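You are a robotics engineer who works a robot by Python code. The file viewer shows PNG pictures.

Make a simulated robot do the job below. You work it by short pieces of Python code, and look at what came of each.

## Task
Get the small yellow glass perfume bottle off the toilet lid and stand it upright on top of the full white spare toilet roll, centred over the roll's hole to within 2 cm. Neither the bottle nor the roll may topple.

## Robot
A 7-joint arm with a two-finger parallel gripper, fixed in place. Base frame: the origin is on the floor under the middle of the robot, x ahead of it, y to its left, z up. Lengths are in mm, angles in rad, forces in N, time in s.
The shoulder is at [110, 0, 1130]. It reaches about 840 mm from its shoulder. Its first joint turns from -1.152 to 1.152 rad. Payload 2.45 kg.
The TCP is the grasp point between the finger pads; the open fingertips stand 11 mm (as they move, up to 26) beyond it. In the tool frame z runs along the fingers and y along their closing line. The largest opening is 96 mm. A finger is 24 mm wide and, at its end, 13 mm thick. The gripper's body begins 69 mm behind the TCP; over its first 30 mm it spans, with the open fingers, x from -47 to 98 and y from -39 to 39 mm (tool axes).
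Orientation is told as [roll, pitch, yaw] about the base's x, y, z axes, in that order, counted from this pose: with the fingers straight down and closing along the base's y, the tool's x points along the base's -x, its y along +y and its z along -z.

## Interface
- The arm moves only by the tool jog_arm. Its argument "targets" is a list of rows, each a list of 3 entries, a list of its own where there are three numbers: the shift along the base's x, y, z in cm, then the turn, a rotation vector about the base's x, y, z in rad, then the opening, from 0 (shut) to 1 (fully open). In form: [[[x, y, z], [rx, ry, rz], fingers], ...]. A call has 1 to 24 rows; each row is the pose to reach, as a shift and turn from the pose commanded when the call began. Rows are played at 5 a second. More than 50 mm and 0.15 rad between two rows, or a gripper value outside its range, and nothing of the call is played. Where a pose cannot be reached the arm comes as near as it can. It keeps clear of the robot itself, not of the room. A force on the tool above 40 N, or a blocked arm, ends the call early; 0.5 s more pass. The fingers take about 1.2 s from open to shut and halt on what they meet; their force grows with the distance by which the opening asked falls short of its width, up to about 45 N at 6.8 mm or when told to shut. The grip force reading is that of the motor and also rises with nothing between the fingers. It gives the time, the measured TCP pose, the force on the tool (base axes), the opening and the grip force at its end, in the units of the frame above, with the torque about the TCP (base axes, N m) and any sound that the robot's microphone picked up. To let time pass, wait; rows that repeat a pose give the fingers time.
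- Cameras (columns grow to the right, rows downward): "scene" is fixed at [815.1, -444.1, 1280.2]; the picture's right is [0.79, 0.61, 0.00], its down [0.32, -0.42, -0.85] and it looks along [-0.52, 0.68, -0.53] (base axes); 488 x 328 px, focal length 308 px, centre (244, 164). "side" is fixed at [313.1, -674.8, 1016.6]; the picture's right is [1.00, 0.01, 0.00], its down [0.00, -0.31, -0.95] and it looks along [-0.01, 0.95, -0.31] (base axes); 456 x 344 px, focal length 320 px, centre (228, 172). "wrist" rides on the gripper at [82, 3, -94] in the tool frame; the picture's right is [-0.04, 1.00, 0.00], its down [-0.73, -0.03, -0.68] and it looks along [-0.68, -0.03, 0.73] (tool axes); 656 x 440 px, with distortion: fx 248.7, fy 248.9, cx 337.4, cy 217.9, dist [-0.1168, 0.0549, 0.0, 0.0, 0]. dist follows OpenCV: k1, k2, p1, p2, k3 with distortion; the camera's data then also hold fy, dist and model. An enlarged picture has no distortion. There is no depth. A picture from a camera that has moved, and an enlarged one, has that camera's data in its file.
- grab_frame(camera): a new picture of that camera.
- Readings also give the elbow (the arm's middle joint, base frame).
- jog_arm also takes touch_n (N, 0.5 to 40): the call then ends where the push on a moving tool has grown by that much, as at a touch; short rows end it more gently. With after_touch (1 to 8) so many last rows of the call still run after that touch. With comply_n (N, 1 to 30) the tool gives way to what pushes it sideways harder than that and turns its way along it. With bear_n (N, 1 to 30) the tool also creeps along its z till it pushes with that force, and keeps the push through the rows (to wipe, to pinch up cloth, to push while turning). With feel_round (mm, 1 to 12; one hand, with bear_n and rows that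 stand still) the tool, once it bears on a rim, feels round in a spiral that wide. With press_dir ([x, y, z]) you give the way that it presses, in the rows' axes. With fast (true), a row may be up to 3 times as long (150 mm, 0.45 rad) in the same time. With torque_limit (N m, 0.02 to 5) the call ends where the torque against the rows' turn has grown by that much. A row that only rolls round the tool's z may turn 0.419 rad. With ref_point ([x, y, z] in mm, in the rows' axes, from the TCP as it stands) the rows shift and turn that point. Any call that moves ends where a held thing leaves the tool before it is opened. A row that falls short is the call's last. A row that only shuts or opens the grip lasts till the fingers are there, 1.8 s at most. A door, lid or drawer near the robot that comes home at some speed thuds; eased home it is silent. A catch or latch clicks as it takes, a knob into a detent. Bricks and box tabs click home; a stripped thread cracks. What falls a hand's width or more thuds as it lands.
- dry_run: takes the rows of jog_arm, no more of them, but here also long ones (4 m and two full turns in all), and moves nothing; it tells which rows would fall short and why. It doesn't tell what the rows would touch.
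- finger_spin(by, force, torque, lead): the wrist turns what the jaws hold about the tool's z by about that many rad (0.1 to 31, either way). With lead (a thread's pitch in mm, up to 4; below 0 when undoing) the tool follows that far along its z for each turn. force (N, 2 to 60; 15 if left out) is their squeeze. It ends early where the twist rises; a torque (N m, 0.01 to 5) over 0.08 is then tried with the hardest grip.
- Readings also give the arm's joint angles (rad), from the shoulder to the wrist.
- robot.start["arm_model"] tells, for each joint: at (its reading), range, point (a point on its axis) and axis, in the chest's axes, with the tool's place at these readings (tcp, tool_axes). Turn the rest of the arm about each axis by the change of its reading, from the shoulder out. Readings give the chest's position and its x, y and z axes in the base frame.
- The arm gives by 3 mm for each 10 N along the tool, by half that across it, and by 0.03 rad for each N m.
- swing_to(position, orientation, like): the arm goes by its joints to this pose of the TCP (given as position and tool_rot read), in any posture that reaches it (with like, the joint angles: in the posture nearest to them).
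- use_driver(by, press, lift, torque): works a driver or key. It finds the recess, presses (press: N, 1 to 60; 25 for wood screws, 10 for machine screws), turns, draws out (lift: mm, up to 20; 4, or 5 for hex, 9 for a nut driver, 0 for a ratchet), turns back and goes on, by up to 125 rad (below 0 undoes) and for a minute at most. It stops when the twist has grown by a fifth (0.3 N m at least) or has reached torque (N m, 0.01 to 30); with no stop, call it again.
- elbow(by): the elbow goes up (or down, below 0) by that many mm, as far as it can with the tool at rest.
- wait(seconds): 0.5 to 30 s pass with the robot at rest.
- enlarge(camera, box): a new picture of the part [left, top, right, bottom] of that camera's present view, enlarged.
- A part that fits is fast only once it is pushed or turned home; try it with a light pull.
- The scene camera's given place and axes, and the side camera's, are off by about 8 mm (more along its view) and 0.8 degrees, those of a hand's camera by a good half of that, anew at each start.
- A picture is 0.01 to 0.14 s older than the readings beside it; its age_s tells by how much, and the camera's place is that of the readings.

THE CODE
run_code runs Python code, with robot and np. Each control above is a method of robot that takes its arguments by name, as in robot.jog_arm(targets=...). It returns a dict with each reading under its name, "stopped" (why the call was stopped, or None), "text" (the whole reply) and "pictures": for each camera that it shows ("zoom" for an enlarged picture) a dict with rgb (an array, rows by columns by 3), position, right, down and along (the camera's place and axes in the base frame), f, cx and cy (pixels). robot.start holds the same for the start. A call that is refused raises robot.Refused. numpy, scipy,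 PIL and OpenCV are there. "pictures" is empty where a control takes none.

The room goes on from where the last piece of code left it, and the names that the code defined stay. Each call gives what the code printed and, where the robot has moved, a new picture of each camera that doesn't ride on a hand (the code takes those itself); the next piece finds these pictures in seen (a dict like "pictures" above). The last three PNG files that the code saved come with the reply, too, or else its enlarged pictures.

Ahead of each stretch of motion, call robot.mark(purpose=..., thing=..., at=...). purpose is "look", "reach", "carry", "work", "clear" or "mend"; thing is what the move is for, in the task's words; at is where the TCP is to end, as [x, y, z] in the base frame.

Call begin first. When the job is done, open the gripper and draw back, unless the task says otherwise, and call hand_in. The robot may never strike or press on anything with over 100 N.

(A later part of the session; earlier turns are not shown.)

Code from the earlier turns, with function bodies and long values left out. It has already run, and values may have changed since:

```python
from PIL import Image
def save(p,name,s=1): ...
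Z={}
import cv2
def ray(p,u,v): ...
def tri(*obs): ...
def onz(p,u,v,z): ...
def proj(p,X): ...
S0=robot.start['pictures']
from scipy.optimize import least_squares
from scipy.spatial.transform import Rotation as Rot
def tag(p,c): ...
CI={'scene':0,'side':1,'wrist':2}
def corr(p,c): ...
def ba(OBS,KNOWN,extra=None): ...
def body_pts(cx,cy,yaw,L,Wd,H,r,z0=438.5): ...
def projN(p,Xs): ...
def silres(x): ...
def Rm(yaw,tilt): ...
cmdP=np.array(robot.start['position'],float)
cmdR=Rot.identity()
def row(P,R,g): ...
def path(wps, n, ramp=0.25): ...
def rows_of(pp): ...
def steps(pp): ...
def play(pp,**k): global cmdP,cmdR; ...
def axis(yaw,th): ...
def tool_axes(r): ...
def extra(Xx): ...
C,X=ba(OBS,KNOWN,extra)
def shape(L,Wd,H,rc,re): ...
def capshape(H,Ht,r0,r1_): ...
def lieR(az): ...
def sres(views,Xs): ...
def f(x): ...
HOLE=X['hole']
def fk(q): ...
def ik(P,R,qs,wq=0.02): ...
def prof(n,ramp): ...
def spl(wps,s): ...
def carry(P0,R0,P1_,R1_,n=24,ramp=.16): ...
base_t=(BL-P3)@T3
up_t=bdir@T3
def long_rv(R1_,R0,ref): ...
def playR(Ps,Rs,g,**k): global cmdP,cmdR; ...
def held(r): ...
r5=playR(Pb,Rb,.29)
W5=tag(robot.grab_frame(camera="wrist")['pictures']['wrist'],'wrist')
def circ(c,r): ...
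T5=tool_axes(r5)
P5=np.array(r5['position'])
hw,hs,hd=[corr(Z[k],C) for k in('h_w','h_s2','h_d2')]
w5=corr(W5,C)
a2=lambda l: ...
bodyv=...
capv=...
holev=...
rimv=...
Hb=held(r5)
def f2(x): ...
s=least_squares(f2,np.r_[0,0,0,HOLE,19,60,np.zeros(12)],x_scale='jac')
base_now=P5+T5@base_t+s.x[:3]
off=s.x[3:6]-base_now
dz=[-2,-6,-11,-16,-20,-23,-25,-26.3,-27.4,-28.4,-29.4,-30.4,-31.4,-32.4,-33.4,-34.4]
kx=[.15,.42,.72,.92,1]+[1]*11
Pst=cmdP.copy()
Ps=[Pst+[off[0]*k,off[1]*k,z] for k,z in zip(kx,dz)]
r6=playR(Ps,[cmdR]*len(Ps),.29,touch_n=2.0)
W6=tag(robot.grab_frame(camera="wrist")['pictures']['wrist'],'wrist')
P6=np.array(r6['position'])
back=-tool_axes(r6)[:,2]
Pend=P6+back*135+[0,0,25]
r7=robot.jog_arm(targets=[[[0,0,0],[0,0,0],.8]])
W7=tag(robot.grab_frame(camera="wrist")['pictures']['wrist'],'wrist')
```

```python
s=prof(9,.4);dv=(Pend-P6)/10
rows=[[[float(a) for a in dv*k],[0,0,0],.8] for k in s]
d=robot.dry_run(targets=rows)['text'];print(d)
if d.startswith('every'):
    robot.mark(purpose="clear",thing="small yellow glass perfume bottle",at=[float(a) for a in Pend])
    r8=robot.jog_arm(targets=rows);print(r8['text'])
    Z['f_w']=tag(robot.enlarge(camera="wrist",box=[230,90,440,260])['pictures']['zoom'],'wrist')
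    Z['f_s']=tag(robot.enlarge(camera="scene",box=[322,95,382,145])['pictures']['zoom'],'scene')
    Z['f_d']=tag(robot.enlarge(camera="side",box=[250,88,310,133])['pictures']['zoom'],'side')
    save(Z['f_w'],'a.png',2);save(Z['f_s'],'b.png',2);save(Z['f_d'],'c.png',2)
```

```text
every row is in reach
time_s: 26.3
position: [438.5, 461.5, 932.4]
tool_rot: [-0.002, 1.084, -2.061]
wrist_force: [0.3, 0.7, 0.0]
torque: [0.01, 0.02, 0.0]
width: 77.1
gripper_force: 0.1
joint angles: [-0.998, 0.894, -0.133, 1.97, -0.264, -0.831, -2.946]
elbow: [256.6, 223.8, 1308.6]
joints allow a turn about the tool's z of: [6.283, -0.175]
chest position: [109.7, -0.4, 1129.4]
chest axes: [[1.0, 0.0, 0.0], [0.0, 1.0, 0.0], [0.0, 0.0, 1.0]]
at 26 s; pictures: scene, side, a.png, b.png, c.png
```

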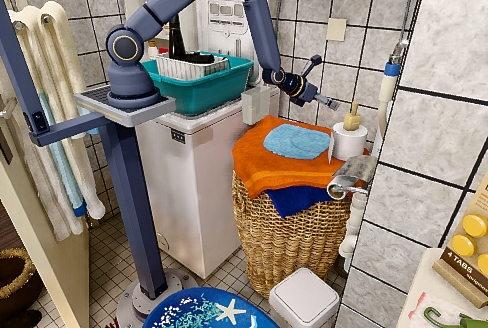

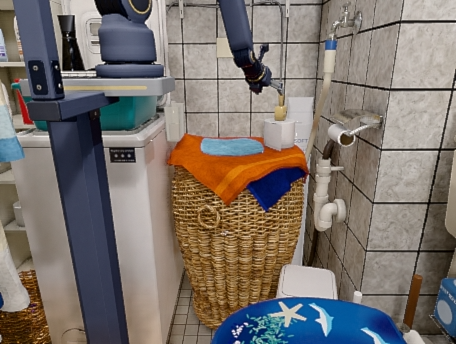

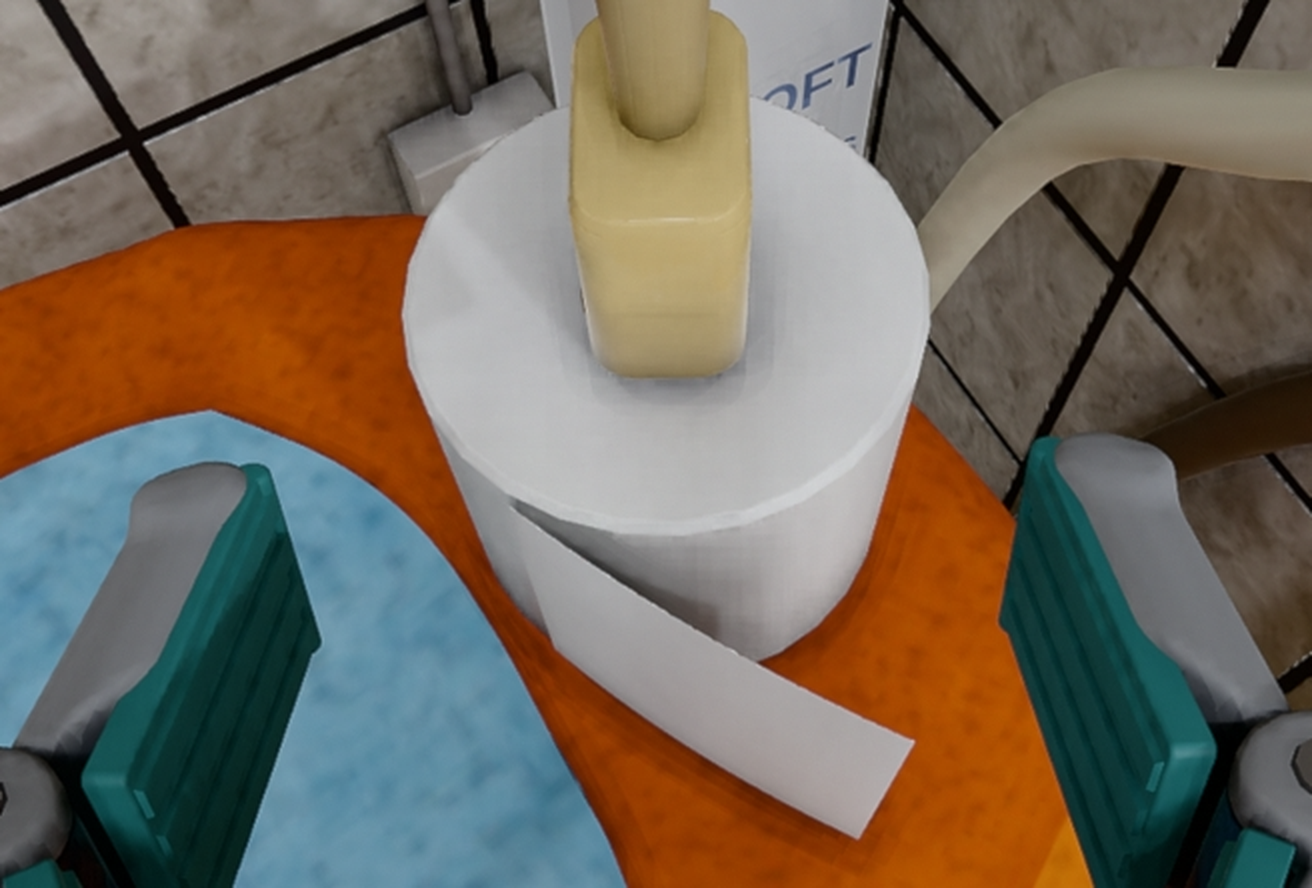

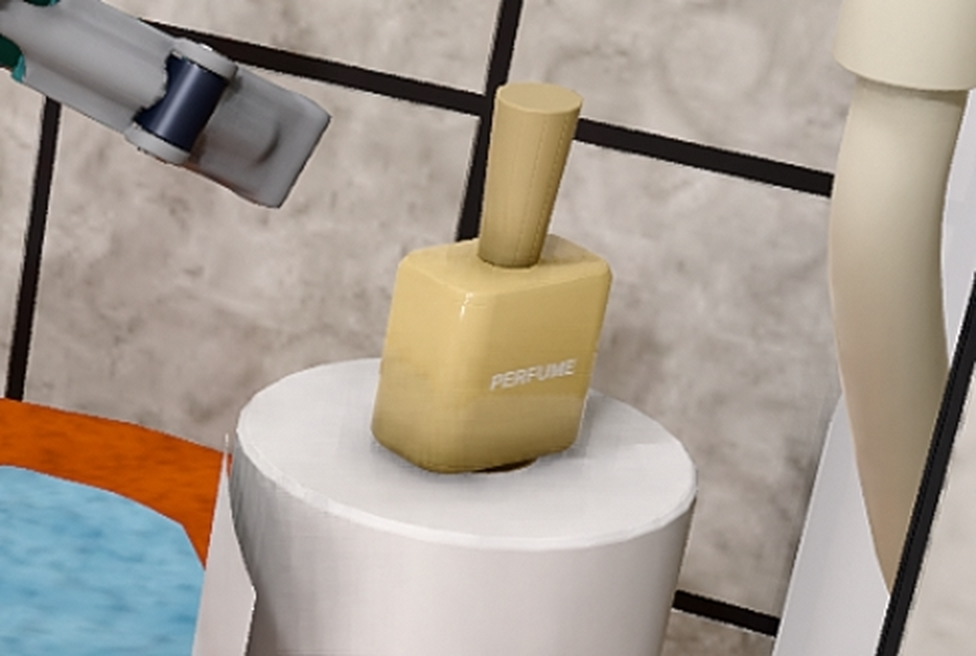

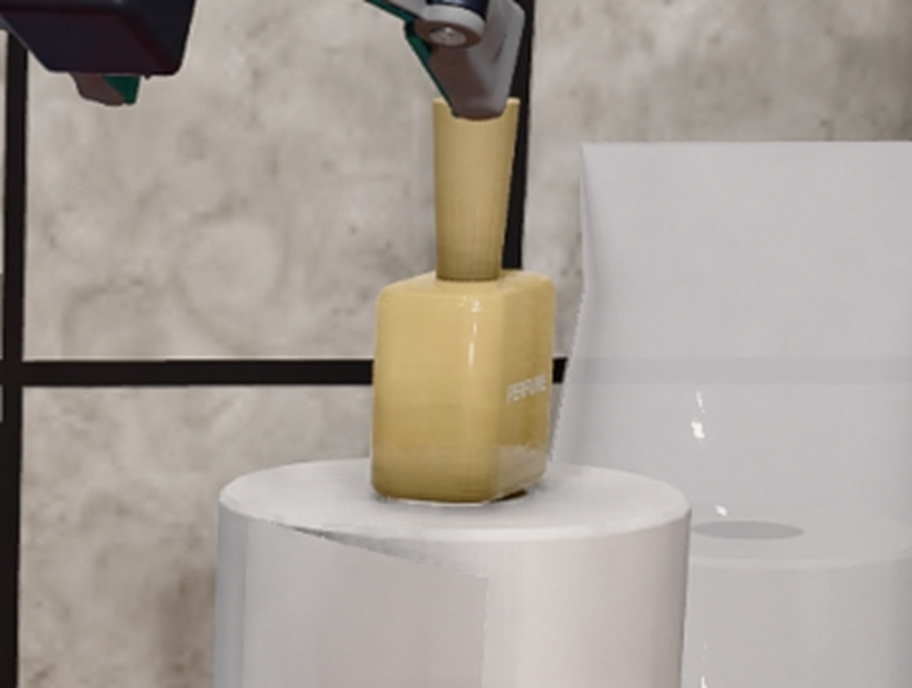

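```python
robot.wait(seconds=2)
fs,fd=corr(Z['f_s'],C),corr(Z['f_d'],C)
print('cap',tri((fs,539/2,98/2),(fd,476/2,100/2)),'roll centre',tri((fs,466/2,447/2),(fd,455/2,499/2)))
ims=[]
for c in('scene','side'):
    a=S0[c]['rgb'].astype(np.uint8);b=robot.grab_frame(camera=c)['pictures'][c]['rgb'].astype(np.uint8)
    dd=np.clip(np.abs(cv2.GaussianBlur(a,(5,5),0).astype(int)-cv2.GaussianBlur(b,(5,5),0))*3,0,255).astype(np.uint8)
    Image.fromarray(np.hstack([a,b,dd])).save(c+'_cmp.png')
e=robot.enlarge(camera="scene",box=[322,95,382,145])['pictures']['zoom'];save(e,'c.png',1)
```

```text
cap (array([500.1, 580.4, 906.4]), [0.3, 0.3]) roll centre (array([499.3, 581.4, 806.3]), [0.7, 0.7])
at 28 s; pictures: scene, side, scene_cmp.png, side_cmp.png, c.png
```

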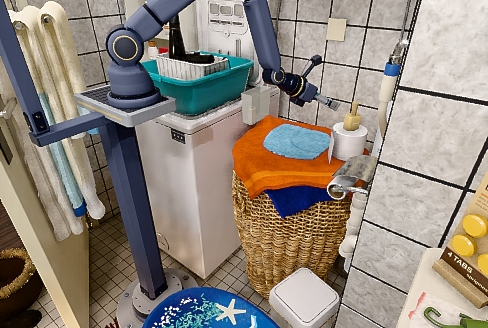

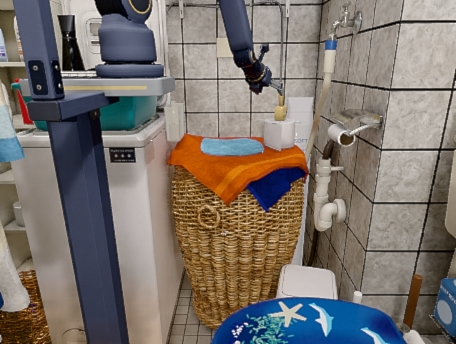

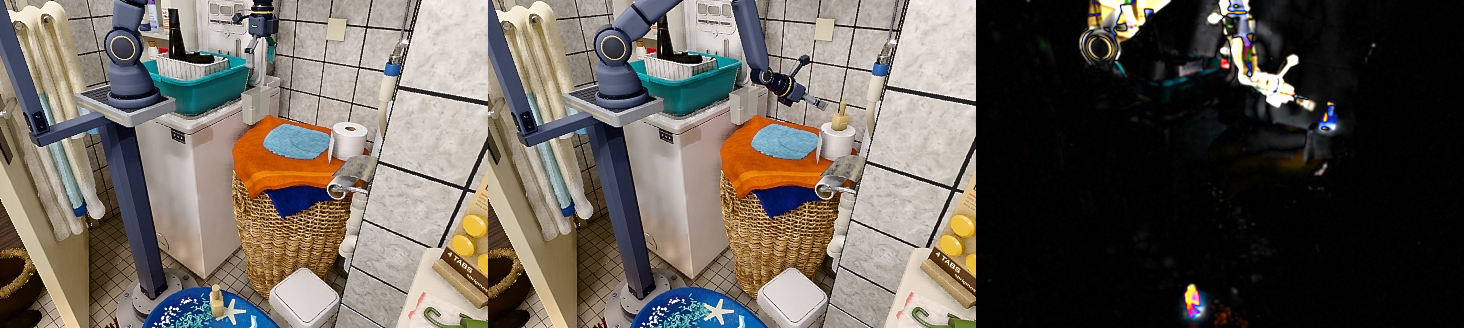

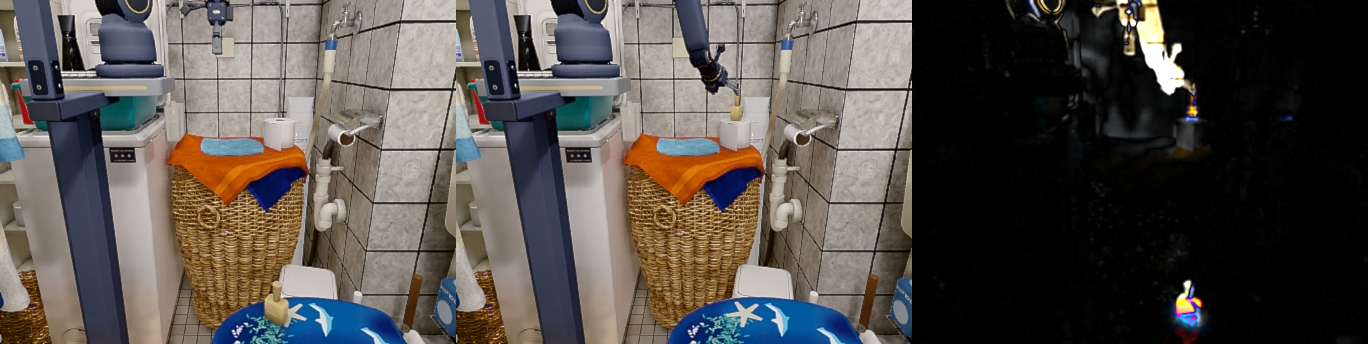

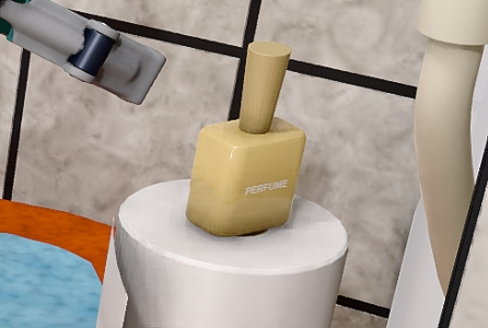

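Request:
hand_in()

```text
Handed in.
```

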